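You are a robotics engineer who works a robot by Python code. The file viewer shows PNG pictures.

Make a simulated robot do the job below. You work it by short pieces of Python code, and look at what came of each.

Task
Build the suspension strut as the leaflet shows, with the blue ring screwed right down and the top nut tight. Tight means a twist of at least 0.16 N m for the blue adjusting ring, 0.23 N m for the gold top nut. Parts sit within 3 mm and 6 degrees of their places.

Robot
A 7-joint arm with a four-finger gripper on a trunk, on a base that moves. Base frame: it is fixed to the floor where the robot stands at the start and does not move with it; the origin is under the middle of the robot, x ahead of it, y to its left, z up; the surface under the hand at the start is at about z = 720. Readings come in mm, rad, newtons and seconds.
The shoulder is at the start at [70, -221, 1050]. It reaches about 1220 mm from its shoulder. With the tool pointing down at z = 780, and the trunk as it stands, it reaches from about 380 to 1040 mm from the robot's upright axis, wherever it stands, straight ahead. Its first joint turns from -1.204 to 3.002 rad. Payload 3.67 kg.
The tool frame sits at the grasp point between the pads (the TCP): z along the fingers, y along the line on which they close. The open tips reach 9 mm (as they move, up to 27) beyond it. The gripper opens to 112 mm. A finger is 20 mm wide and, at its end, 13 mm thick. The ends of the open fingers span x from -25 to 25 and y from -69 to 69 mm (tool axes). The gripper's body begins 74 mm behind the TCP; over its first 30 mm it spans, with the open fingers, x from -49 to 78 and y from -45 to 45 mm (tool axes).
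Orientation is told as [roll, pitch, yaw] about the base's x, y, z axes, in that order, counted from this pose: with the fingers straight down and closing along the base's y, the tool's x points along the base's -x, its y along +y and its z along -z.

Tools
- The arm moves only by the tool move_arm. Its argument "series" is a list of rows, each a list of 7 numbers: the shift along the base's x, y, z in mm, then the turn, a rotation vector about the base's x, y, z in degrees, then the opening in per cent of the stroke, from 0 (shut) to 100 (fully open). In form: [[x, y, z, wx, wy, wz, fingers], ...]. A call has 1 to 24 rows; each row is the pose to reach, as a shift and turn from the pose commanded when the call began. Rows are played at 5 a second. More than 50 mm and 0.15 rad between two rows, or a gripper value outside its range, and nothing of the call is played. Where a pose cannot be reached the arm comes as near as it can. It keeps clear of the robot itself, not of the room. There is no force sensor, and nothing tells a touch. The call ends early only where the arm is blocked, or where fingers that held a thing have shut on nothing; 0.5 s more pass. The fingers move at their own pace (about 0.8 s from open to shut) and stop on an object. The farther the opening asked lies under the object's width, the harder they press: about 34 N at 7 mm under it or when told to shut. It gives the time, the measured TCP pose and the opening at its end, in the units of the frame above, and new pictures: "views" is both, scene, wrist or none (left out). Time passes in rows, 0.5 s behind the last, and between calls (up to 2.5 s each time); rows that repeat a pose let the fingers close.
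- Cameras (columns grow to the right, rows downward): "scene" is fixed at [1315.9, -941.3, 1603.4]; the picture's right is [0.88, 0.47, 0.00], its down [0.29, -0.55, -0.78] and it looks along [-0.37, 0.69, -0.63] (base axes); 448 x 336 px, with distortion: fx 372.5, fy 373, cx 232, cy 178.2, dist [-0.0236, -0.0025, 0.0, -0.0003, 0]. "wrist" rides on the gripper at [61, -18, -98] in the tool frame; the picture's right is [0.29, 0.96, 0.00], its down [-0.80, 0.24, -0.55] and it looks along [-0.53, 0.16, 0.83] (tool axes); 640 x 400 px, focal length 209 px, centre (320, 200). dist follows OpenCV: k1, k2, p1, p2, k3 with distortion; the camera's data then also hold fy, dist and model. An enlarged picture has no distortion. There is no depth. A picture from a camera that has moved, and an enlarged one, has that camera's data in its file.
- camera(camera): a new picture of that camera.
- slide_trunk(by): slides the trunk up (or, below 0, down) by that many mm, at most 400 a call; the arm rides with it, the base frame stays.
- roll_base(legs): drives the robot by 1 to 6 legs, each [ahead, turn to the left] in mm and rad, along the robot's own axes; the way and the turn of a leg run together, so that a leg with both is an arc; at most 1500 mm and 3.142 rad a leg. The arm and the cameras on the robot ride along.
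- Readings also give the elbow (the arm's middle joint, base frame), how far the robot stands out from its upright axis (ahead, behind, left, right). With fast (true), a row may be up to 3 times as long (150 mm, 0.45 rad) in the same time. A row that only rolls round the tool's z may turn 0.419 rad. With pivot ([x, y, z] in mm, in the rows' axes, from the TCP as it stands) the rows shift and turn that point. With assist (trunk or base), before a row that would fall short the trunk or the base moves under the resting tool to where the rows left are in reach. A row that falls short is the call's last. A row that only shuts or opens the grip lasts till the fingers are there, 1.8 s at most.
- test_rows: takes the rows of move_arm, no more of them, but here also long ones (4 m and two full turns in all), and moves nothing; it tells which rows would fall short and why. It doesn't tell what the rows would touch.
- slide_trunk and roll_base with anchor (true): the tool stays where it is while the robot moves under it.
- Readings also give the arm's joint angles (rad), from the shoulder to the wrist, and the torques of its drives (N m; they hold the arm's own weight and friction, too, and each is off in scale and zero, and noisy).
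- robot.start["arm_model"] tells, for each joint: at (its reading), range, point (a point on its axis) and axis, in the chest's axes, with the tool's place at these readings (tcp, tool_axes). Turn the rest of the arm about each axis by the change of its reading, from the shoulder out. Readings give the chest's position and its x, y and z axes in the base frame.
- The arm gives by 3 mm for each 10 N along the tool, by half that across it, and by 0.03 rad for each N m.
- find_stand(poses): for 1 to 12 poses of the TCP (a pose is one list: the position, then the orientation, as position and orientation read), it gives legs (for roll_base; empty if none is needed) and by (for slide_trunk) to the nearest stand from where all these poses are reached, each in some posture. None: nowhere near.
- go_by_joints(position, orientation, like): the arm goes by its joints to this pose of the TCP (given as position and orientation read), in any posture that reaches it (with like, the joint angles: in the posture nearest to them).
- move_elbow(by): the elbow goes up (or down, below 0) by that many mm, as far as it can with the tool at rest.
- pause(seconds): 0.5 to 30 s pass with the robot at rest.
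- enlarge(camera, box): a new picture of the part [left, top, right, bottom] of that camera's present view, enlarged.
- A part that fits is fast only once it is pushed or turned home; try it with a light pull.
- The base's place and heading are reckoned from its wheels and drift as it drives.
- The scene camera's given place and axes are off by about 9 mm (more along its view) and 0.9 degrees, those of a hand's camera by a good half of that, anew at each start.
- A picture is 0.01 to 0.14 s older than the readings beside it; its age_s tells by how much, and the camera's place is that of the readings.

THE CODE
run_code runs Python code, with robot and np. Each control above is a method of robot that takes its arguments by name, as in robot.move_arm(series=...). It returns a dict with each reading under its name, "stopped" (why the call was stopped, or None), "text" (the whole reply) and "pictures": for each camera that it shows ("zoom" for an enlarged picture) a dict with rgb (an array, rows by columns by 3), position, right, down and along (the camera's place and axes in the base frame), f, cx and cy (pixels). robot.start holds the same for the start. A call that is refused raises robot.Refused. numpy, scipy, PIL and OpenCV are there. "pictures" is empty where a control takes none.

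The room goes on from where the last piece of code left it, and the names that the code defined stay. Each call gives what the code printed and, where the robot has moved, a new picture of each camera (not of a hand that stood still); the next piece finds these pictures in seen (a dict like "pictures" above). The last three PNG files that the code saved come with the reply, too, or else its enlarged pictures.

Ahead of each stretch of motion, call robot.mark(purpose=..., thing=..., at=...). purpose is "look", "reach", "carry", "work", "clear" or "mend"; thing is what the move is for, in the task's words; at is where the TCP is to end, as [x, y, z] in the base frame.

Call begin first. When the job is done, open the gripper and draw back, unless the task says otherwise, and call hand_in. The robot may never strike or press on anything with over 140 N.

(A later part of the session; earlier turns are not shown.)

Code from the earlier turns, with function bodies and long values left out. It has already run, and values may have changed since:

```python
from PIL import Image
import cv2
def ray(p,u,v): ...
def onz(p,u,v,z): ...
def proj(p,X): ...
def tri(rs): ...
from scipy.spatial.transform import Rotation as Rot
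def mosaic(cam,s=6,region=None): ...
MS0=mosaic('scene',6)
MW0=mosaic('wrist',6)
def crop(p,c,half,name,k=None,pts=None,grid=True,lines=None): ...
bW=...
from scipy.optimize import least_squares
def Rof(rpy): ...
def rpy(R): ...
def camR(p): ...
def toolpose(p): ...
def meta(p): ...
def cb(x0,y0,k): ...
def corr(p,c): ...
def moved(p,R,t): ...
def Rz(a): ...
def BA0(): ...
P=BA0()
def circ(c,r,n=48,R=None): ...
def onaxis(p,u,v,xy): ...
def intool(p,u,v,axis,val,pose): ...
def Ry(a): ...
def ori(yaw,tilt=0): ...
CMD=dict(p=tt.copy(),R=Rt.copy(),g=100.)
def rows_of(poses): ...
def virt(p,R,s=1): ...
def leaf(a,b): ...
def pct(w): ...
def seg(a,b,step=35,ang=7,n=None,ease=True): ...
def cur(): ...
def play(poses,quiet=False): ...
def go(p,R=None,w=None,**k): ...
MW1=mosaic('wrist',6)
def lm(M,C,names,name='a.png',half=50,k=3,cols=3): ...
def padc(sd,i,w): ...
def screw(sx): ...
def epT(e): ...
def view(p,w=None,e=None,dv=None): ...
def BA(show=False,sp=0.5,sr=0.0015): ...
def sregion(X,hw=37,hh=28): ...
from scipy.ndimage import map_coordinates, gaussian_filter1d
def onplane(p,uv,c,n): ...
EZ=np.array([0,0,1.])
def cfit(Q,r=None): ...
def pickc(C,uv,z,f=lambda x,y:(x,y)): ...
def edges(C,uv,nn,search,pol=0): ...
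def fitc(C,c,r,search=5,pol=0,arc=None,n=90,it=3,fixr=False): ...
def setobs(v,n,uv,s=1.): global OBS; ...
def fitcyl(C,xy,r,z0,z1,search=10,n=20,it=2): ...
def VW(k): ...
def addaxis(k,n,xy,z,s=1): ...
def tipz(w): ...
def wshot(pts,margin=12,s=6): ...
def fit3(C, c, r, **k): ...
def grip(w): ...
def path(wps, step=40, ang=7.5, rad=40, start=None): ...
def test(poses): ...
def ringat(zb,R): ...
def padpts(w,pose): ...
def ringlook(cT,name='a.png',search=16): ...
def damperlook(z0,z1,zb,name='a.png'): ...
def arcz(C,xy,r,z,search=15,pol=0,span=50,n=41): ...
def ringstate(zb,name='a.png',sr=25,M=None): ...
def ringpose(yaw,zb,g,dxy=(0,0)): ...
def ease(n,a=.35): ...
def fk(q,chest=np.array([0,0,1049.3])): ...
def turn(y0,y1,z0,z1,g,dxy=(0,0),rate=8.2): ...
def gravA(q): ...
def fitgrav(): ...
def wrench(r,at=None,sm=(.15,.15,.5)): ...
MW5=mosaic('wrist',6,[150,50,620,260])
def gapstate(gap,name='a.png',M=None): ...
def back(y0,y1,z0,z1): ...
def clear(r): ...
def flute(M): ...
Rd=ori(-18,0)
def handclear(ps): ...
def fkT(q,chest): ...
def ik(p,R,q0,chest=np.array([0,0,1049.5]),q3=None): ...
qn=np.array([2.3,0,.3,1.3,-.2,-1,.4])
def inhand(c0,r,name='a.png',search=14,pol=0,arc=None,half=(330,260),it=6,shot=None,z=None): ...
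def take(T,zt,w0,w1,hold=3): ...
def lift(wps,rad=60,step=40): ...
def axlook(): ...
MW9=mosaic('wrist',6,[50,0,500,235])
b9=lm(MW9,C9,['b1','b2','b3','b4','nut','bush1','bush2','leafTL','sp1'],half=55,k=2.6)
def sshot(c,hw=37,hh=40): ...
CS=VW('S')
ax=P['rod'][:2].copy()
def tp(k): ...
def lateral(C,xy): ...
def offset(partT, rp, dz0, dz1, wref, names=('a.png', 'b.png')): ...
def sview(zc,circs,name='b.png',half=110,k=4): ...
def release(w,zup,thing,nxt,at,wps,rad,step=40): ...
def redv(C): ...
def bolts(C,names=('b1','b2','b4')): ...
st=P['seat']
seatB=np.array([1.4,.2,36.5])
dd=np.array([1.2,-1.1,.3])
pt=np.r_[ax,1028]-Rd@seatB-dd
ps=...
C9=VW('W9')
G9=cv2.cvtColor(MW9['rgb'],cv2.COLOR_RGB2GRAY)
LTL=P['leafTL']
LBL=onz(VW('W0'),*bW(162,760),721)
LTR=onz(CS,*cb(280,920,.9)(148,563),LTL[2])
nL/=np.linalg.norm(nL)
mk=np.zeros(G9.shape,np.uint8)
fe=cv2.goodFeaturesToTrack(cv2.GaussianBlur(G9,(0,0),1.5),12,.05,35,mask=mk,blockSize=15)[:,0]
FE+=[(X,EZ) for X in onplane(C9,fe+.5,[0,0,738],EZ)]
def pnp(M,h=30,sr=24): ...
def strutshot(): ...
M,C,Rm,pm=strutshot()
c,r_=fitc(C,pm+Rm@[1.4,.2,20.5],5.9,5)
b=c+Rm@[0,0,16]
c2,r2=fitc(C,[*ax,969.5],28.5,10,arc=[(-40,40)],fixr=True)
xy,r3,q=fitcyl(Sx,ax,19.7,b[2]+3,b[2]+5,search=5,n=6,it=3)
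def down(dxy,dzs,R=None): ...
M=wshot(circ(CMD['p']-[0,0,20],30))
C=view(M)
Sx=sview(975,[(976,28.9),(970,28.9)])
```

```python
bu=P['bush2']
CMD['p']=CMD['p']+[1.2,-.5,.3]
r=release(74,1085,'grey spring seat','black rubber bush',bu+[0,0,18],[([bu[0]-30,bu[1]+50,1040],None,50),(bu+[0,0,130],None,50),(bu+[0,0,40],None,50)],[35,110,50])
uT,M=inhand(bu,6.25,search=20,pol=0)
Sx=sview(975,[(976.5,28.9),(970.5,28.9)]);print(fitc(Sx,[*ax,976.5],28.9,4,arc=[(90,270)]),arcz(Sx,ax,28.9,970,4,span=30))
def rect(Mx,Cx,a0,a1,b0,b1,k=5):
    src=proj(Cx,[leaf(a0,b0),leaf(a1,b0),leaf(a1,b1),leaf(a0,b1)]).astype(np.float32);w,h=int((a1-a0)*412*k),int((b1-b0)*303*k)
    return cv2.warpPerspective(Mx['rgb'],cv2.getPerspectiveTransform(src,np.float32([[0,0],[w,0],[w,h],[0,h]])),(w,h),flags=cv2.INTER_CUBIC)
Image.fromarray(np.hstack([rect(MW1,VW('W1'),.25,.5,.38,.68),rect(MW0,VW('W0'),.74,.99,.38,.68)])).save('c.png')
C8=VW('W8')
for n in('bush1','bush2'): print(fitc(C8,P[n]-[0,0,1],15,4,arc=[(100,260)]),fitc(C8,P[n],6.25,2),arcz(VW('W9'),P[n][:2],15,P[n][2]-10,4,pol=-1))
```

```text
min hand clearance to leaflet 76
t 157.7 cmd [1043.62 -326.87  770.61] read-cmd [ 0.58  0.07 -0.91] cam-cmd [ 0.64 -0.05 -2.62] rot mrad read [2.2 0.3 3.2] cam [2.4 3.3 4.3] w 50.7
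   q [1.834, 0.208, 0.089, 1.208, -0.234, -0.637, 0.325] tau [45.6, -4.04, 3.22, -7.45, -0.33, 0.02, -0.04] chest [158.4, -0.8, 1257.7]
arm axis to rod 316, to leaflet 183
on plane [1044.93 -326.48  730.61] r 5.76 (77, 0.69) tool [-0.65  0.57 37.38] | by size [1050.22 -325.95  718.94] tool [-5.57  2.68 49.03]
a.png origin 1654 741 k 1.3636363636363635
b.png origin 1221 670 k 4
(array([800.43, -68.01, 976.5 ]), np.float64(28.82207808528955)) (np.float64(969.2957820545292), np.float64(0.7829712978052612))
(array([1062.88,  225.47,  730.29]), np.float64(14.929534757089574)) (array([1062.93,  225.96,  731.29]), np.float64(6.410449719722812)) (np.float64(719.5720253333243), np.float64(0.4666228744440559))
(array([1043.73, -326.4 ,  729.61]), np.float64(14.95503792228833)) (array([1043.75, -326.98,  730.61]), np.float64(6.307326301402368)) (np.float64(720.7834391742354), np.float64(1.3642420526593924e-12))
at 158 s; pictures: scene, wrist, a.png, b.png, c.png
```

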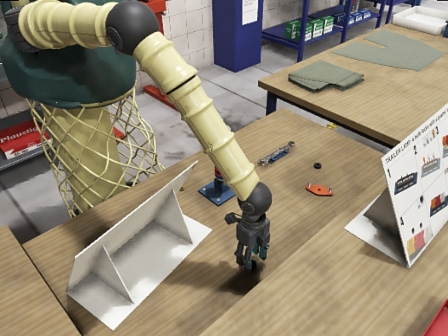

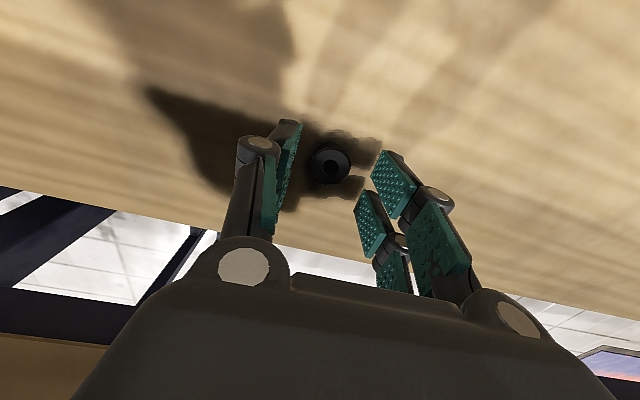

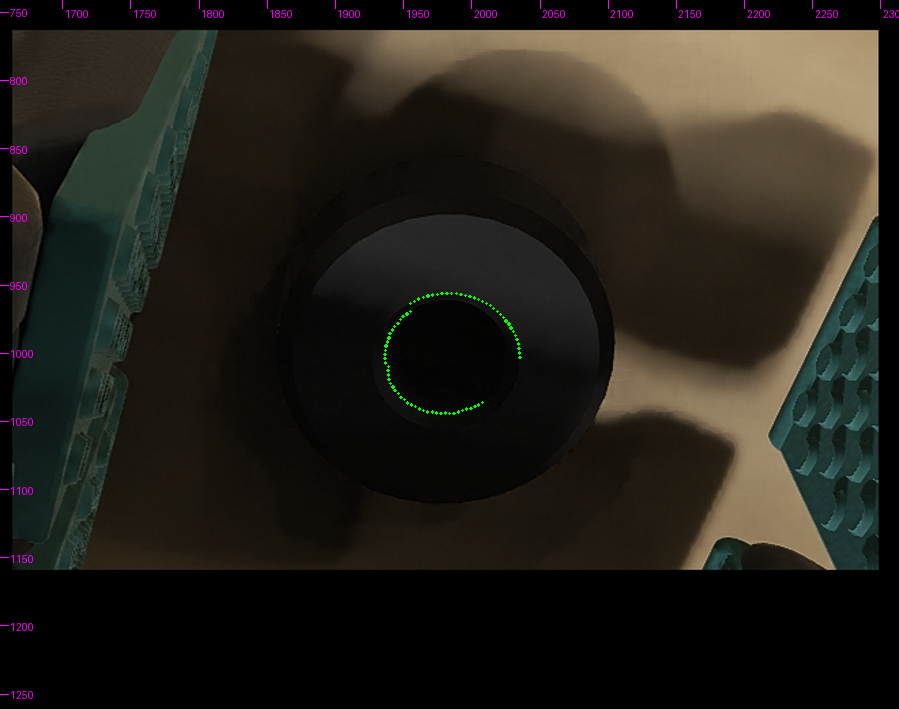

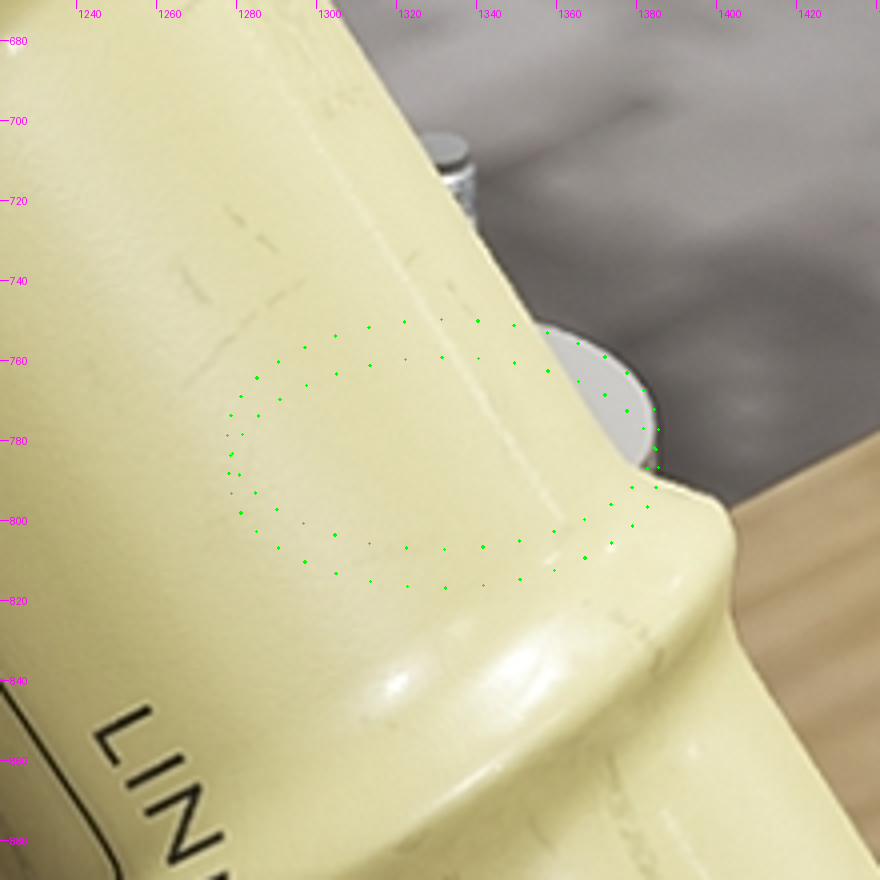

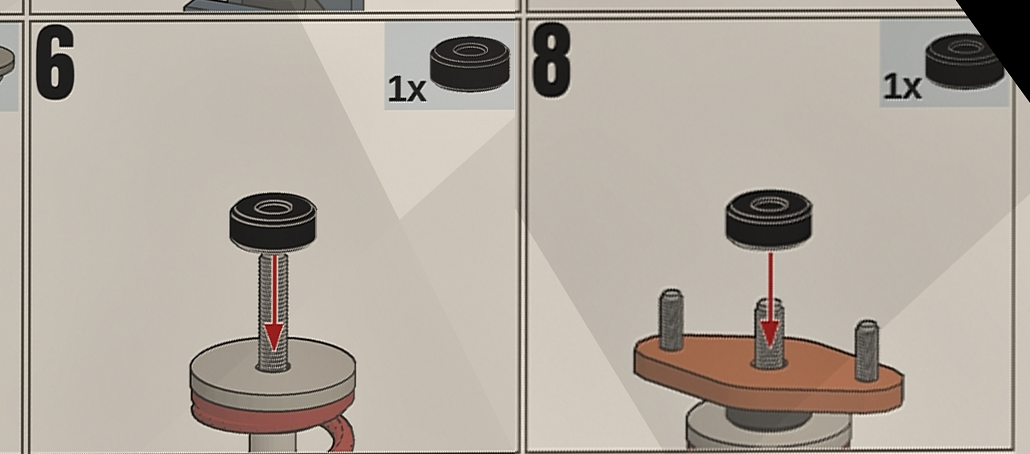

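```python
def bright(M): return dict(M,rgb=(np.log1p(M['rgb'].astype(np.float32)/4)/np.log1p(255/4)*255).astype(np.uint8))
for n in('bush1','bush2'): print(fitc(C8,P[n],13.5,2.5,arc=[(-130,130)]),fitc.q)
Mb_=bright(M);Rm,pm=toolpose(M);c0=pm+Rm@[-.8,.6,37.4]
a,_=inhand(c0,13.45,search=5,shot=Mb_,arc=[(-120,90)])
b,_=inhand(c0,6.4,search=3,shot=Mb_,name=None)
c,_=inhand(c0-[0,0,1.5],14.95,search=5,shot=Mb_,arc=[(90,270)],name='b.png')
```

```text
(array([1062.94,  225.88,  731.29]), np.float64(13.490077113880924)) (87, 0.02)
(array([1043.75, -326.75,  730.61]), np.float64(13.474775023837356)) (84, 0.01)
on plane [1045.61 -326.84  730.59] r 13.51 (79, 0.24) tool [-1.41  0.43 37.4 ] | by size [1045.34 -326.87  731.19] tool [-1.15  0.33 36.79]
a.png origin 1651 747 k 1.3636363636363635
on plane [1045.63 -326.85  730.59] r 6.48 (87, 0.24) tool [-1.43  0.43 37.4 ] | by size [1044.82 -326.93  732.35] tool [-0.67  0.12 35.64]
on plane [1045.67 -326.85  729.09] r 14.99 (88, 0.24) tool [-1.47  0.45 38.9 ] | by size [1045.5  -326.86  729.47] tool [-1.31  0.38 38.52]
b.png origin 1650 742 k 1.3636363636363635
at 158 s; pictures: a.png, b.png
```

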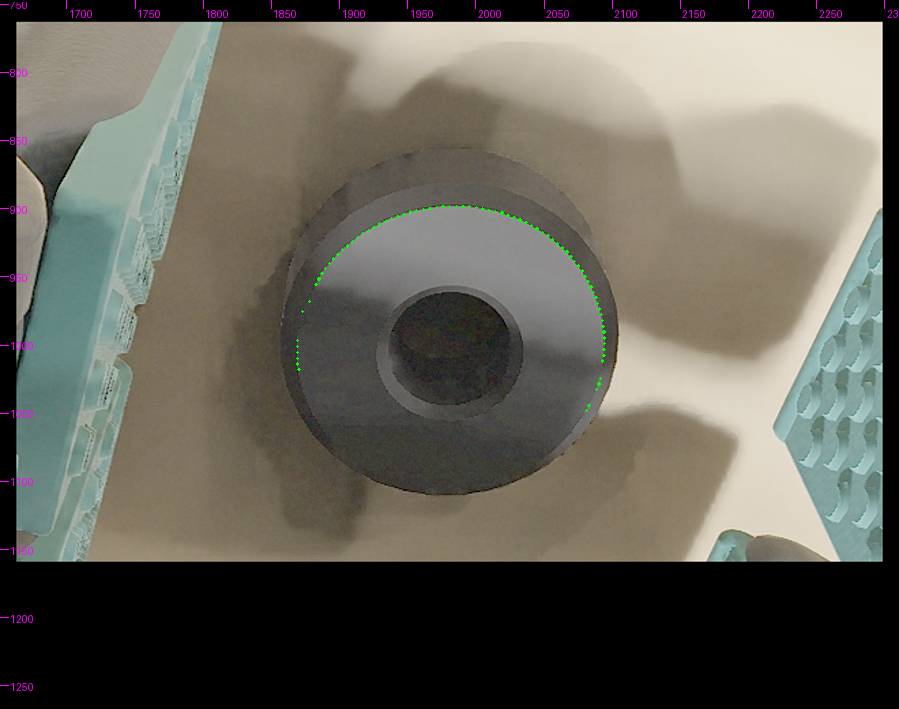

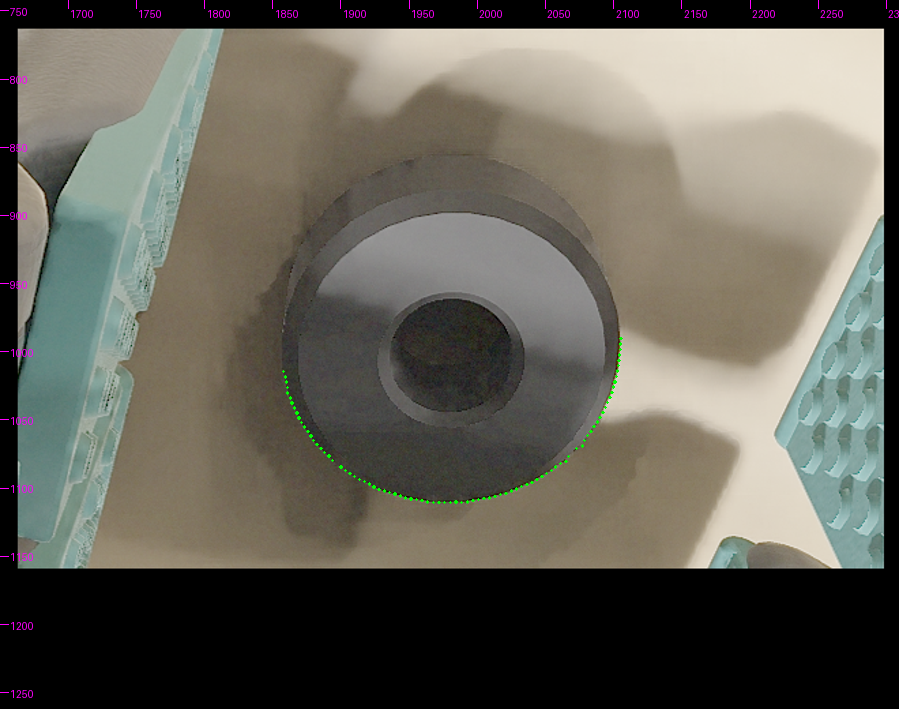

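```python
r=take([-1.3,.4,37.2],17.6,44,17,hold=4)
assert 25<r['grip_width']<31
def bushlook(M,C,Rm,pm,zt=18):
    Cb=dict(C,rgb=bright(M)['rgb'])
    c,r_=fitc(Cb,pm+Rm@[0,0,zt],13.5,9,arc=[(-190,20)],it=6);e=fitc.e;c=C['position']+(c-C['position'])*13.5/r_
    c2,r2=fitc(Cb,c,6.47,3);print('bush top in tool',Rm.T@(c-pm),'hole',Rm.T@(c2-pm),r2,fitc.q)
    crop(Cb,proj(C,c),(300,240),'a.png',pts=np.vstack([e,fitc.e]));return c2
robot.mark(purpose='carry',thing='black rubber bush',at=[*ax.tolist(),1005.])
pt=np.r_[ax,1027+29]
ps=lift([(CMD['p']+[0,0,130],None,None),([900,-150,1090],None,None),(pt+[0,0,22],None,None),(pt,None,None)],rad=[60,70,11])
print(min(h[1] for h in handclear(ps)))
if test(ps): r=play(ps+[ps[-1]]);print(clear(r))
M,C,Rm,pm=strutshot();c=bushlook(M,C,Rm,pm);b=c+Rm@[0,0,11];print('bottom - rod',b-P['rod'])
Sx=sshot(b-[0,0,15],37,28)
print('seat',fitc(Sx,[*ax,976.5],28.9,4,arc=[(90,160),(200,270)]),arcz(Sx,ax,28.9,976.5,4,span=30),arcz(Sx,ax,28.9,970.5,4,span=30))
crop(Sx,proj(Sx,b-[0,0,20]),110,'b.png',k=4,pts=proj(Sx,np.vstack([circ(c,13.5,36),circ(c-[0,0,9.5],15,36)])))
```

```text
t 159.9 cmd [1044.98 -326.89  751.01] read-cmd [ 0.42 -0.61  0.49] cam-cmd [ 0.38 -0.21  0.11] rot mrad read [4.7 1.6 3.2] cam [3.9 4.3 4. ] w 28.1
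   q [1.803, 0.208, 0.094, 1.182, -0.23, -0.634, 0.321] tau [45.69, -3.49, 2.58, -7.3, -0.23, -0.16, -0.08] chest [158.2, -0.8, 1257.6]
74
t 164.4 cmd [ 802.09  -69.82 1056.  ] read-cmd [ 0.51 -0.98  0.6 ] cam-cmd [-0.04 -2.04  0.01] rot mrad read [2.2 0.3 3.2] cam [3.5 1.4 3.5] w 28.1
   q [2.564, -0.094, 0.243, 2.023, -0.099, -0.539, 0.653] tau [29.97, 2.45, 1.8, -7.47, -0.27, -0.15, -0.04] chest [158.2, -0.5, 1257.5]
arm axis to rod 258, to leaflet 348
pnp n 58 res 0.25 tool-cmd [-0.74 -0.93 -0.12] rot [4.23 2.45 3.46]
bush top in tool [ 0.73 -1.03 16.39] hole [ 1.04 -0.86 16.39] 6.335262761863803 (80, 0.19)
a.png origin 1681 830 k 1.5
bottom - rod [-2.06 -1.32  8.47]
seat (array([800.58, -68.25, 976.5 ]), np.float64(28.883725835504617)) (np.float64(977.5864434766711), np.float64(0.15513038557241998)) (np.float64(971.437493080873), np.float64(0.1561592818804911))
b.png origin 1216 616 k 4
at 164 s; pictures: scene, wrist, a.png, b.png
```

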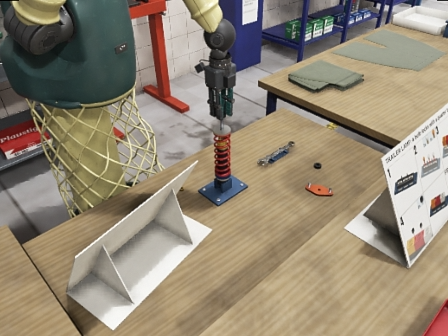

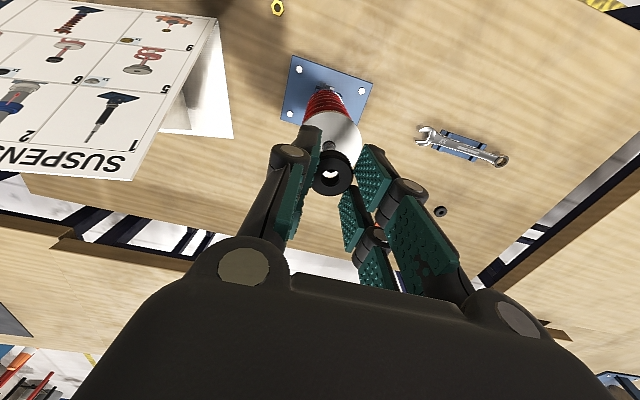

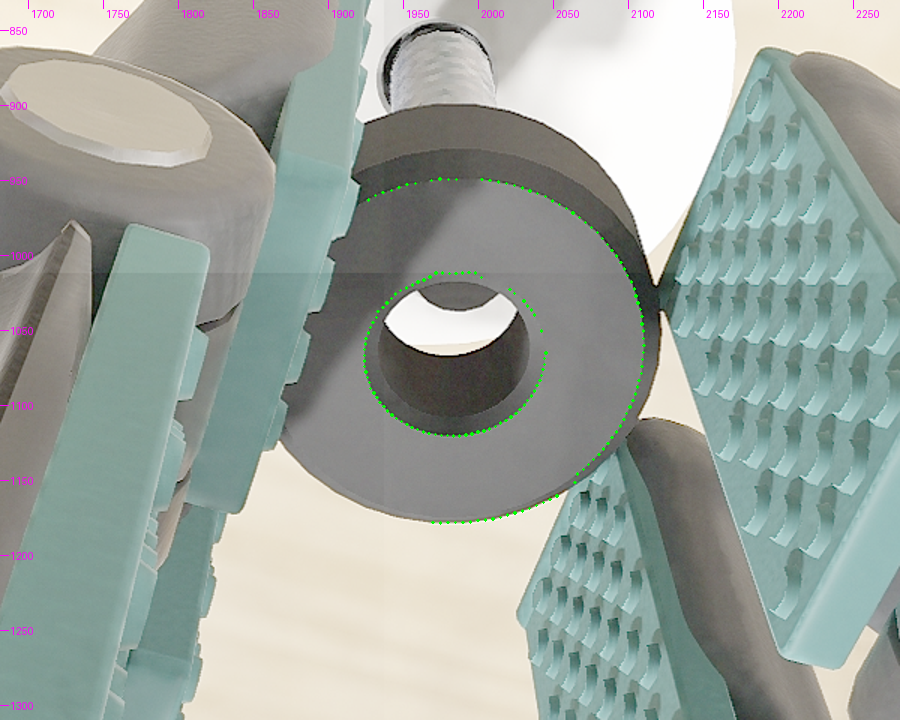

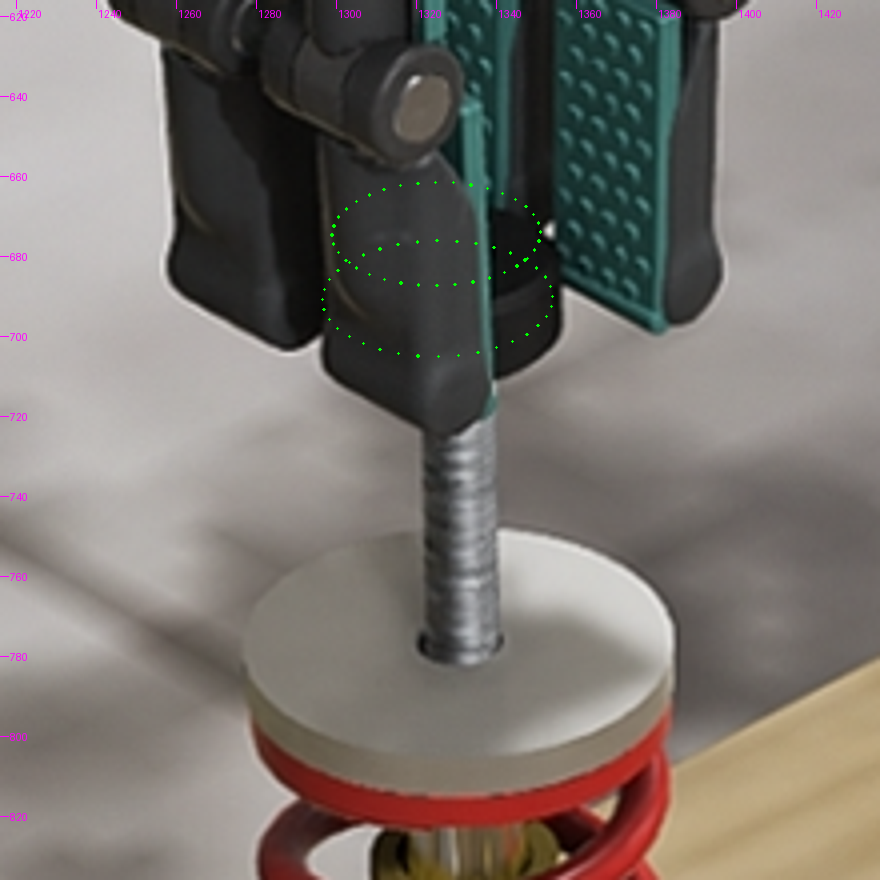

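```python
def bushlook(M,C,Rm,pm,zt=18.7):
    Cb=dict(C,rgb=bright(M)['rgb']);o=C['position']
    c,r_=fitc(Cb,pm+Rm@[-.3,-.3,zt],6.47,4,it=4);e=fitc.e
    # depth from the bore together with the near and right side of the top face
    c2,r2=fitc(Cb,c,13.5*r_/6.47,3,arc=[(-100,20)],it=1);e2=fitc.e
    ro=np.median(np.linalg.norm(onplane(C,e2,c,EZ)-c,axis=1))
    ca,cb2=o+(c-o)*6.47/r_,o+(c-o)*13.5/ro
    print('bush top in tool by bore',Rm.T@(ca-pm),'by face',Rm.T@(cb2-pm))
    crop(Cb,proj(C,c),(300,240),'a.png',pts=np.vstack([e,e2,proj(C,circ(P['rod'],4.1,24))]));return (ca+cb2)/2
c=bushlook(M,C,Rm,pm);b=c+Rm@[0,0,12];print('bottom - rod',b-P['rod'])
crop(Sx,proj(Sx,b),60,'b.png',k=7,pts=proj(Sx,np.vstack([circ(c,13.5,36),circ(c-[0,0,10.5],15,36)])))
```

```text
bush top in tool by bore [-2.95  0.7  23.95] by face [-2.82  0.65 23.69]
a.png origin 1683 830 k 1.5
bottom - rod [ 2.13 -1.02  0.03]
b.png origin 1272 648 k 7
at 164 s; pictures: a.png, b.png
```

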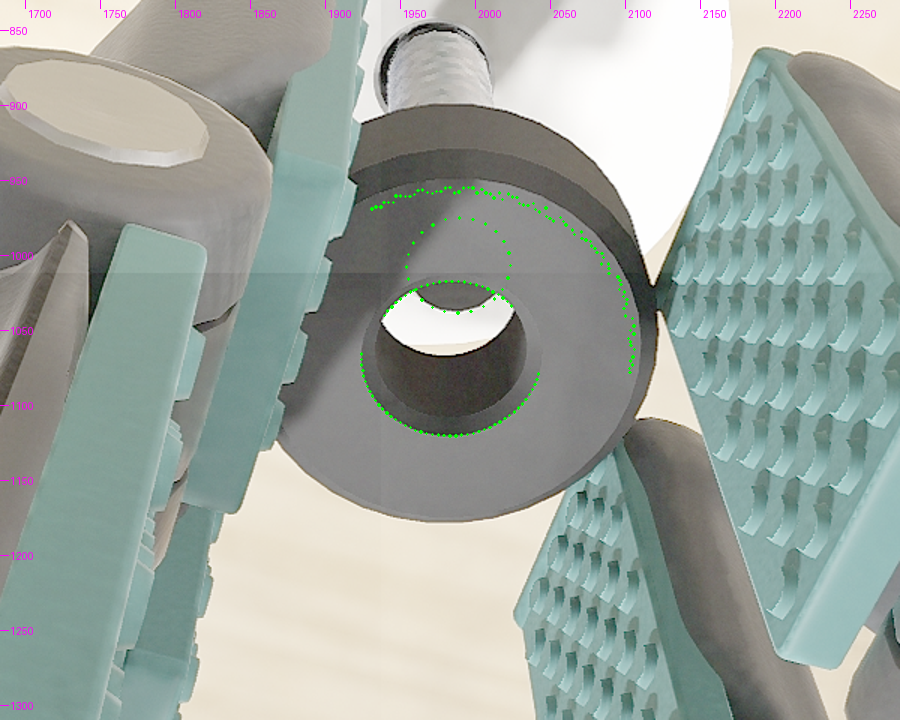

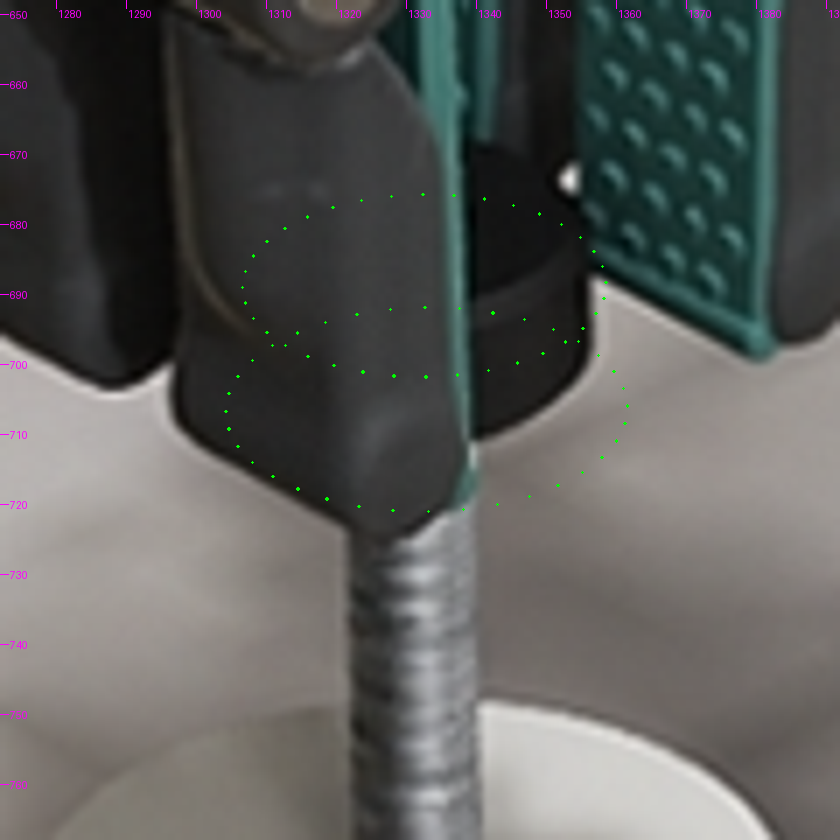

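```python
bushT=np.array([0,-.4,18.6]);b=pm+Rm@(bushT+[0,0,11.5]);print(b-P['rod'])
r=down([.65,1.2],[1,2.5,4.5,6.5,8.5,11,14,18,20])
M=wshot(circ(CMD['p']-[0,0,20],30));C=view(M);crop(bright(M),proj(C,CMD['p']-[0,0,20]),(300,240),'a.png')
```

```text
[-0.93 -1.19  5.76]
t 166.5 cmd [ 802.74  -68.62 1036.  ] read-cmd [ 1.16 -0.18  1.4 ] cam-cmd [-0.58 -0.67  0.39] rot mrad read [2.2 0.3 3.2] cam [1.4 3.3 3.1] w 28.1
   q [2.531, -0.106, 0.237, 2.021, -0.098, -0.506, 0.654] tau [30.42, 3.12, 2.04, -5.34, -0.15, -0.12, -0.17] chest [158.1, -0.5, 1257.5]
wrench [ 1.11 -1.18  0.48 -0.    0.07 -0.12]
a.png origin 1693 826 k 1.5
at 167 s; pictures: scene, wrist, a.png
```

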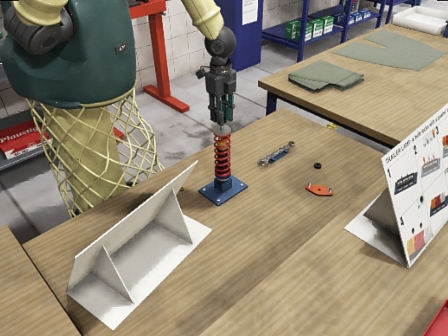

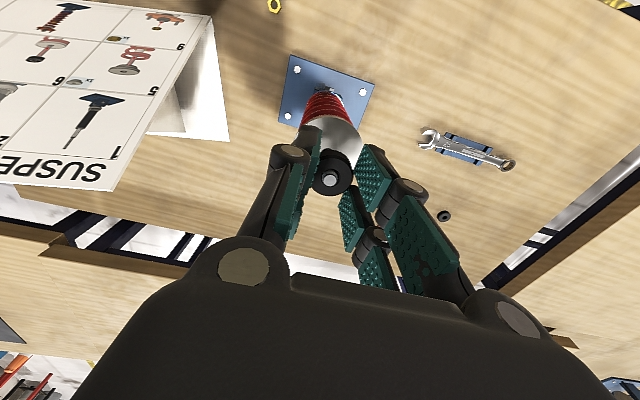

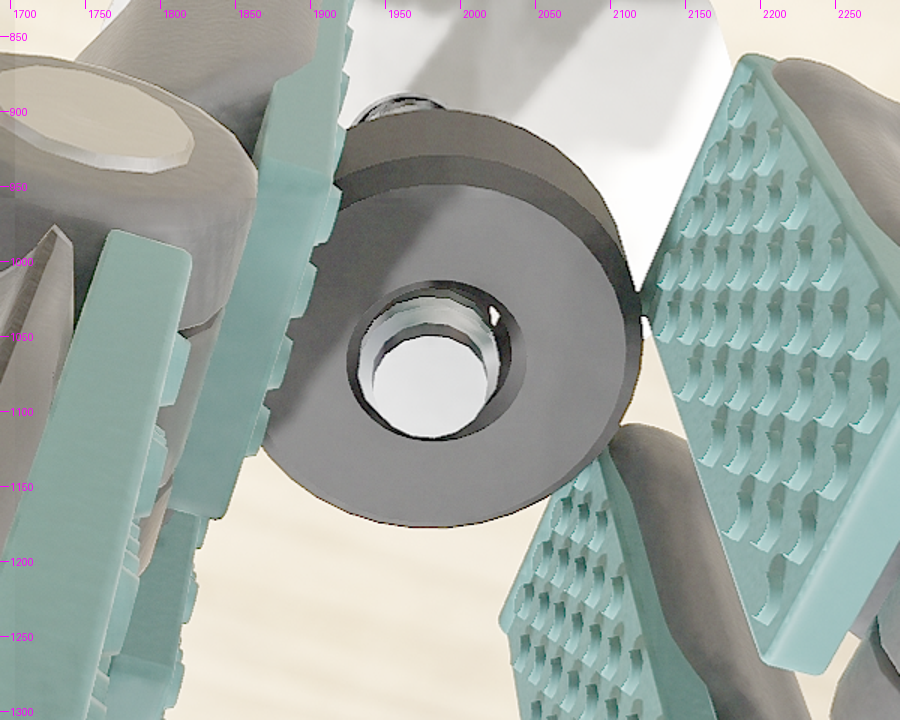

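```python
r=down([0,-.5],[4,11,18,23.5,27,29.3])
Sx=sview(990,[(979,15),(989,13.5)])
C8=VW('W8');f8=cb(2379,447,2)
crop(MS0,proj(CS,P['mount']),(110,70),'a.png',k=4.5)
C5=VW('W5');crop(MW5,proj(C5,P['mount']),(220,150),'c.png',k=2.2)
```

```text
t 167.9 cmd [ 802.74  -69.12 1006.7 ] read-cmd [ 1.46 -0.88  3.4 ] cam-cmd [-0.48 -2.08  2.16] rot mrad read [2.2 0.3 3.2] cam [1.7 5.3 4.1] w 28.1
   q [2.485, -0.119, 0.229, 2.019, -0.098, -0.461, 0.653] tau [28.39, 1.84, 0.99, -5.34, -0.33, 0.1, -0.14] chest [158.0, -0.4, 1258.0]
wrench [-1.08 -0.44  5.54  0.07 -0.01 -0.1 ]
b.png origin 1221 646 k 4
a.png origin 1806 1068 k 4.5
c.png origin 3134 970 k 2.2
at 168 s; pictures: scene, wrist, b.png, a.png, c.png
```

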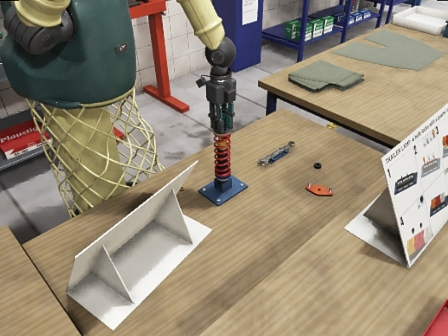

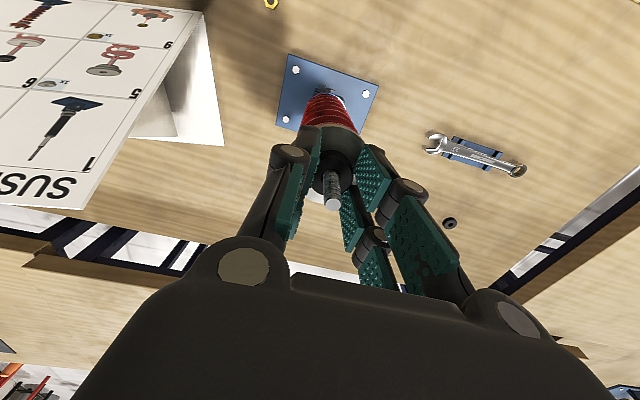

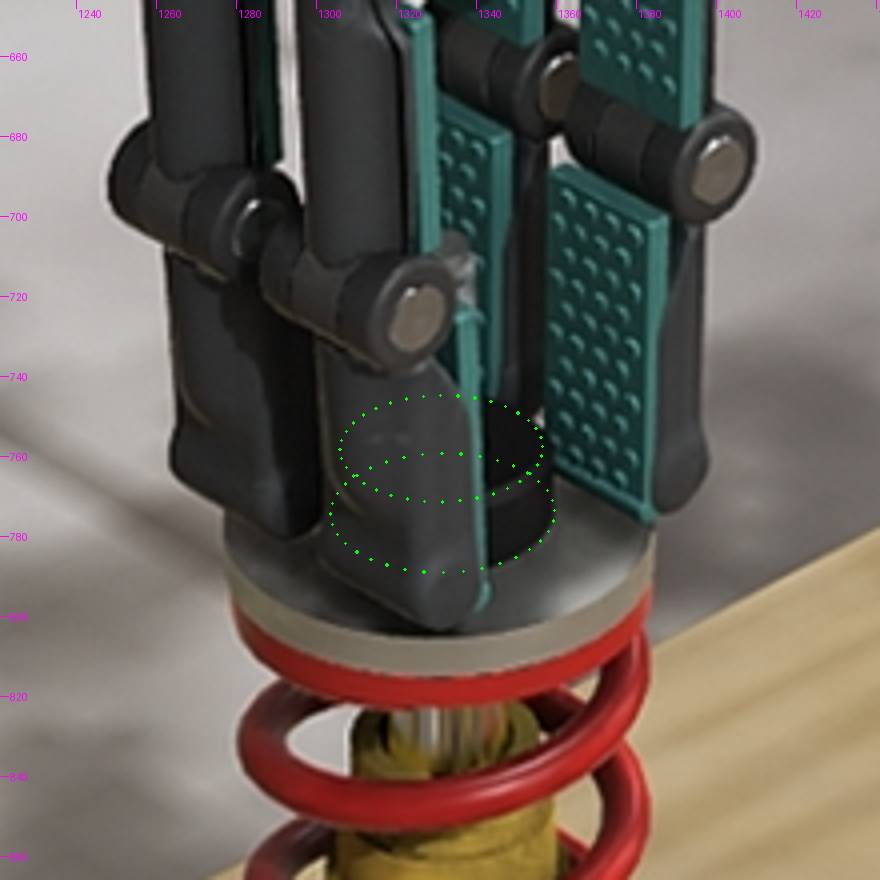

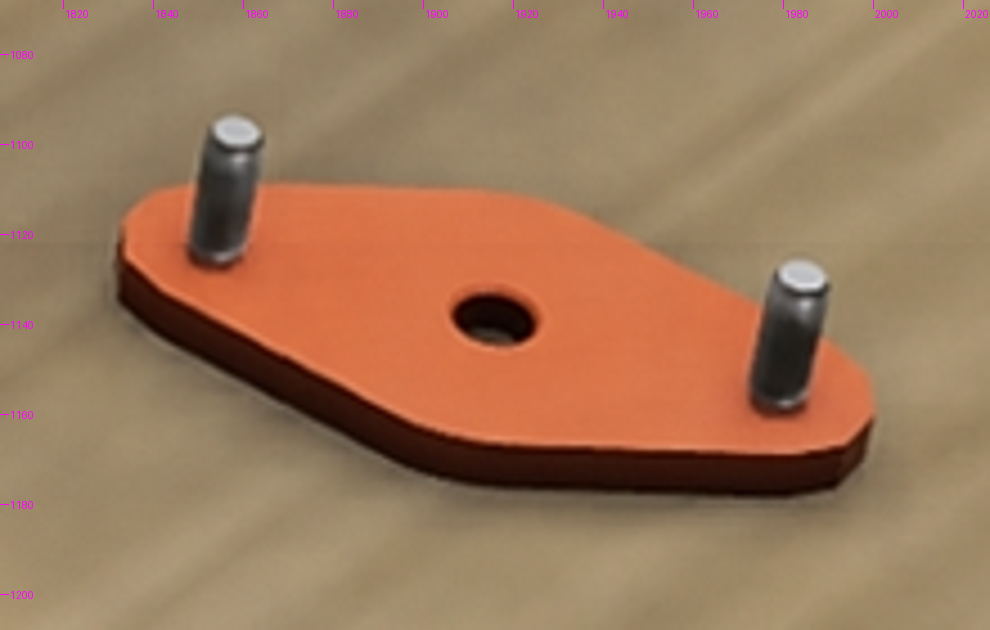

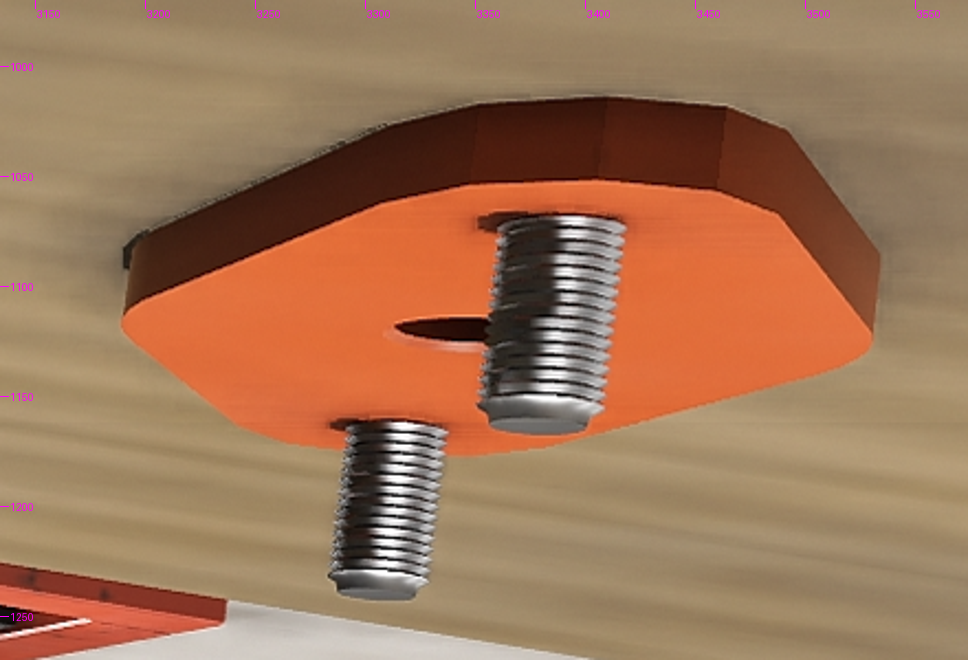

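```python
fs=cb(1806,1068,4.5);f5=cb(3134,970,2.2)
s1=tri([ray(CS,*fs(236,131)),ray(C8,*f8(574.5,145.5)),ray(C5,*f5(538,426))]);s2=tri([ray(CS,*fs(802,275)),ray(C8,*f8(462,738)),ray(C5,*f5(378,593))])
print(s1,s2,np.linalg.norm(s1[0]-s2[0]),(s1[0]+s2[0])/2-P['mount'])
d=s2[0]-s1[0];ym=np.degrees(np.arctan2(d[1],d[0]));print('mount yaw',ym)
d=P['b4']-P['b1']+P['b3']-P['b2'];yb=np.degrees(np.arctan2(d[1],d[0]));print('base yaw',yb)
Q=onplane(C8,np.array([f8(*q) for q in[(459,46),(521,19),(577,32),(603,80),(642,350),(640,400),(625,450),(386,784),(340,775),(314,738),(260,492),(262,450),(275,405),(413,106)]]),P['mount'],EZ)
print(((Q-P['mount'])@Rz(np.radians(ym)))[:,:2].round(1).tolist())
print('nut',P['nut'],[np.round(onz(C9,*b9(*q),P['nut'][2])-P['nut'],1)[:2] for q in[(336,371),(491,318),(521,441),(461,523),(368,489)]])
mo=P['mount'];Rmo=ori(ym)
for dz in(0,-100,-160,-210):
    sh=np.array([0,0,dz])
    print(dz,[(ik(p,R,qn,np.array([158,0,1258+dz]),.25)) for p,R in((mo+[0,0,20],Rmo),(P['bush1']+[0,0,18],ori(50)))])
    print(test([(np.array(p)-sh,R,50) for p,R in[([*ax,1090],Rd),(mo+[0,0,250],Rmo),(mo+[0,0,19],Rmo),(mo+[0,0,130],Rmo),([880,-30,1090],ori(60)),([*ax,1060],ori(yb)),(P['bush1']+[0,0,200],ori(50)),(P['bush1']+[0,0,17],ori(50))]]))
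```

```text
(array([1075.73,   84.77,  747.79]), [0.2, 0.2, 0.3]) (array([1151.14,   91.96,  747.73]), [0.3, 0.1, 0.4]) 75.754684347697 [-0.19 -0.62 20.63]
mount yaw 5.449959233183175
base yaw 72.36169886608043
[[-48.7, -7.6], [-50.9, -0.0], [-48.6, 7.6], [-42.5, 12.2], [-7.9, 24.8], [-1.2, 26.0], [5.4, 25.4], [50.9, -0.3], [48.7, -7.5], [42.4, -12.4], [5.4, -25.6], [-0.4, -26.1], [-6.3, -25.2], [-42.2, -12.4]]
nut [ 668.04 -141.88  728.11] [array([-2.7, -9.3]), array([-6.5,  7.4]), array([3.2, 9.6]), array([9.7, 2.4]), array([ 6.8, -7.2])]
0 [(array([ 1.53, -0.27,  0.25,  0.55, -0.31, -1.  ,  0.33]), np.float64(0.0012585356119360995)), (array([ 1.48, -0.4 ,  0.35,  0.48, -0.44, -1.05, -0.27]), np.float64(0.38536488274584835))]
True
-100 [(array([ 1.73, -0.26,  0.25,  0.75, -0.25, -0.99,  0.34]), np.float64(0.000633828678935795)), (array([ 1.71, -0.4 ,  0.32,  0.7 , -0.3 , -1.03, -0.27]), np.float64(0.12087155194719139))]
True
-160 [(array([ 1.83, -0.26,  0.25,  0.81, -0.21, -1.02,  0.33]), np.float64(0.0005134533228116683)), (array([ 1.81, -0.4 ,  0.32,  0.76, -0.25, -1.05, -0.29]), np.float64(0.10817939300988913))]
True
-210 [(array([ 1.9 , -0.26,  0.25,  0.85, -0.18, -1.05,  0.32]), np.float64(0.0004629772089833709)), (array([ 1.89, -0.4 ,  0.32,  0.8 , -0.21, -1.08, -0.3 ]), np.float64(0.1052528234153978))]
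True
at 168 s; pictures: scene, wrist
```

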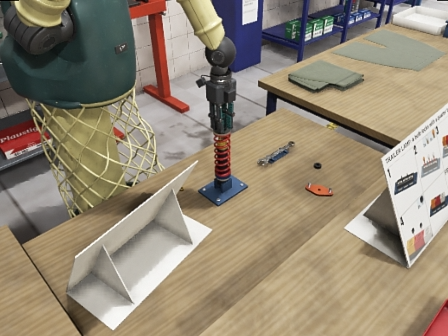

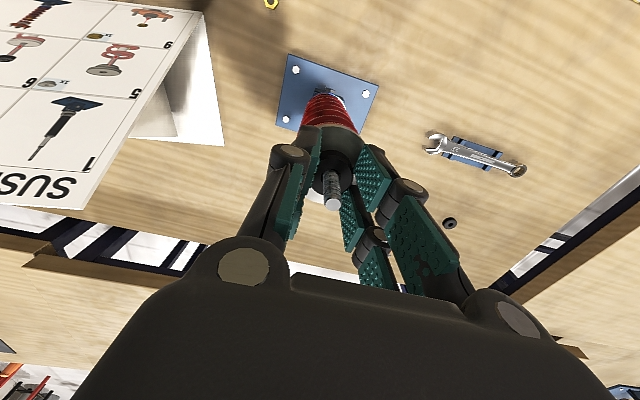

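```python
r=release(44,1085,'black rubber bush','orange top mount',mo+[0,0,20],[(mo+[-60,-30,300],ori(0),72),(mo+[0,0,130],Rmo,72),(mo+[0,0,46],Rmo,72)],[30,110,45])
mT,M=inhand(mo,5.95,search=20,shot=wshot(np.vstack([circ(mo,54),circ(mo+[0,0,21],44)]),margin=6))
C=view(M);Rm,pm=toolpose(M)
crop(M,proj(C,mo),(400,460),'a.png',k=1,pts=np.vstack([fitc.e,proj(C,[s1[0],s2[0]])]))
```

```text
min hand clearance to leaflet 129
t 172.6 cmd [1113.62   88.99  773.13] read-cmd [ 0.98 -1.19 -0.23] cam-cmd [-0.96 -3.84 -0.47] rot mrad read [ 0.   0.  -1.1] cam [-1.2  0.3  0.9] w 71.5
   q [1.595, -0.272, 0.201, 0.635, -0.237, -0.972, 0.321] tau [48.5, -2.01, 1.82, -9.48, -0.37, 0.04, 0.02] chest [159.3, 0.4, 1258.4]
arm axis to rod 175, to leaflet 304
on plane [1113.94   86.79  727.13] r 5.51 (86, 0.13) tool [-1.44  1.57 45.52] | by size [1118.43   89.29  715.43] tool [-6.16  3.64 57.21]
a.png origin 1657 722 k 1.3636363636363635
a.png origin 1604 526 k 1
at 173 s; pictures: scene, wrist, a.png
```

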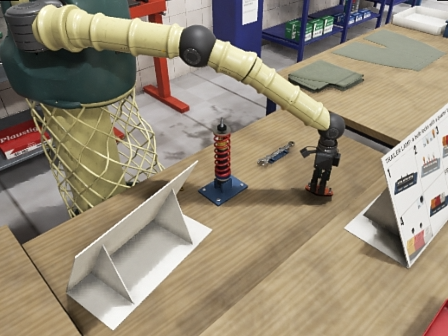

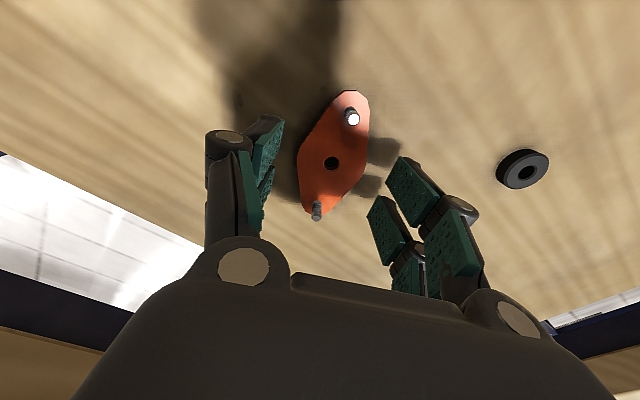

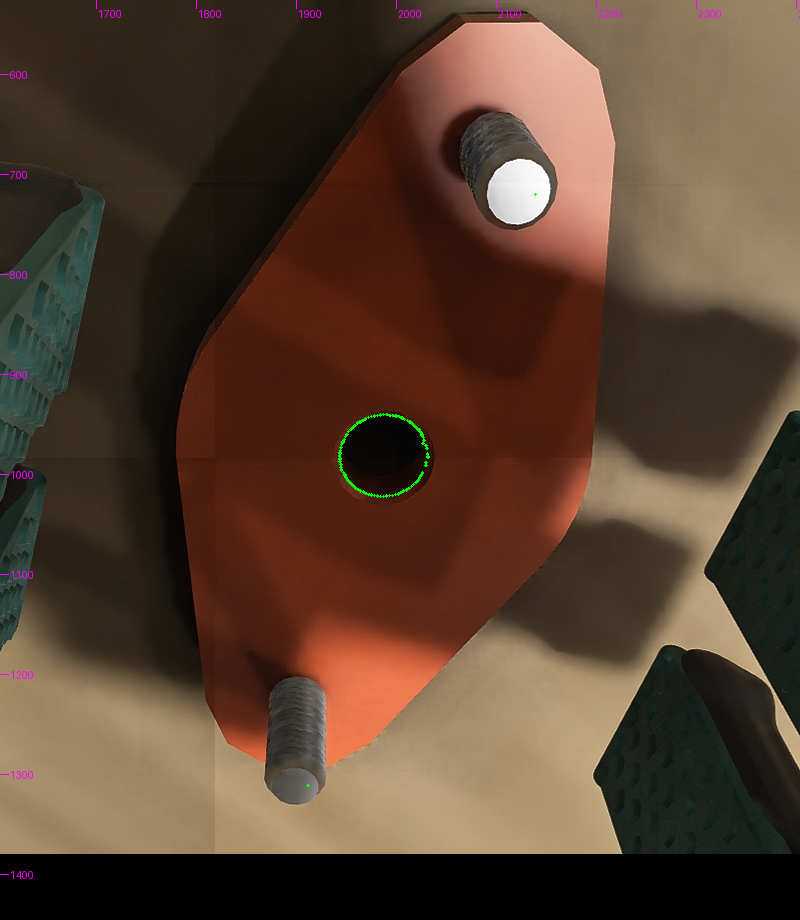

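```python
def mountpose(C,Rm,pm,uvs):
    Q=[fitc(C,onz(C,*q,pm[2]-12),3.1*1.0,5,it=4)[0] for q in uvs] if False else [onz(C,*q,pm[2]-12) for q in uvs]
    o=C['position'];k=75.78/np.linalg.norm(Q[1]-Q[0]);Q=[o+(q-o)*k for q in Q]
    Q=[fitc(C,q,3.15,3,it=3)[0] for q in Q];k=75.78/np.linalg.norm(Q[1]-Q[0]);Q=[o+(q-o)*k for q in Q]
    d=Q[1]-Q[0];c=(Q[0]+Q[1])/2-[0,0,20.6]
    print('plate top centre',c,'in tool',Rm.T@(c-pm),'yaw %.2f'%np.degrees(np.arctan2(d[1],d[0])),'tool yaw %.2f'%np.degrees(rpy(Rm)[2]));return Rm.T@(c-pm),np.degrees(np.arctan2(d[1],d[0]))
mT,_=mountpose(C,Rm,pm,[(1604+518.5,526+191.5),(1604+295,526+785.5)])
print(onaxis(CS,*fs(700,450),onz(CS,*fs(700,450),mo[2])[:2]),onaxis(CS,*fs(696,492),onz(CS,*fs(700,450),mo[2])[:2]))
assert abs(mT[2]-45.5)<2
r=take(mT,19.8,64,38,hold=4);print(wrench(r))
M=wshot(np.vstack([circ(mo,54),circ(mo+[0,0,21],44)]),margin=6);C=view(M);Rm,pm=toolpose(M)
crop(M,proj(C,mo),(400,500),'a.png',k=1,pts=proj(C,[pm+Rm@[x,0,-.8] for x in(37.9,-37.9)]))
```

```text
plate top centre [1113.78   86.69  727.68] in tool [-1.27  1.49 44.97] yaw 5.48 tool yaw 5.50
[1145.67   76.33  727.13] [1146.31   76.44  719.84]
t 175.0 cmd [1114.75   90.59  747.95] read-cmd [ 0.75 -0.09 -0.55] cam-cmd [ 1.32 -1.94 -0.33] rot mrad read [ 2.   0.2 -1.1] cam [0.2 1.4 0.3] w 51.2
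   q [1.525, -0.281, 0.19, 0.541, -0.241, -0.998, 0.312] tau [46.16, -2.76, 2.52, -10.91, -0.07, -0.13, -0.02] chest [159.0, 0.5, 1258.4]
[ 0.13 -0.38 -0.42 -0.01 -0.02  0.04]
a.png origin 1599 543 k 1
at 175 s; pictures: scene, wrist, a.png
```

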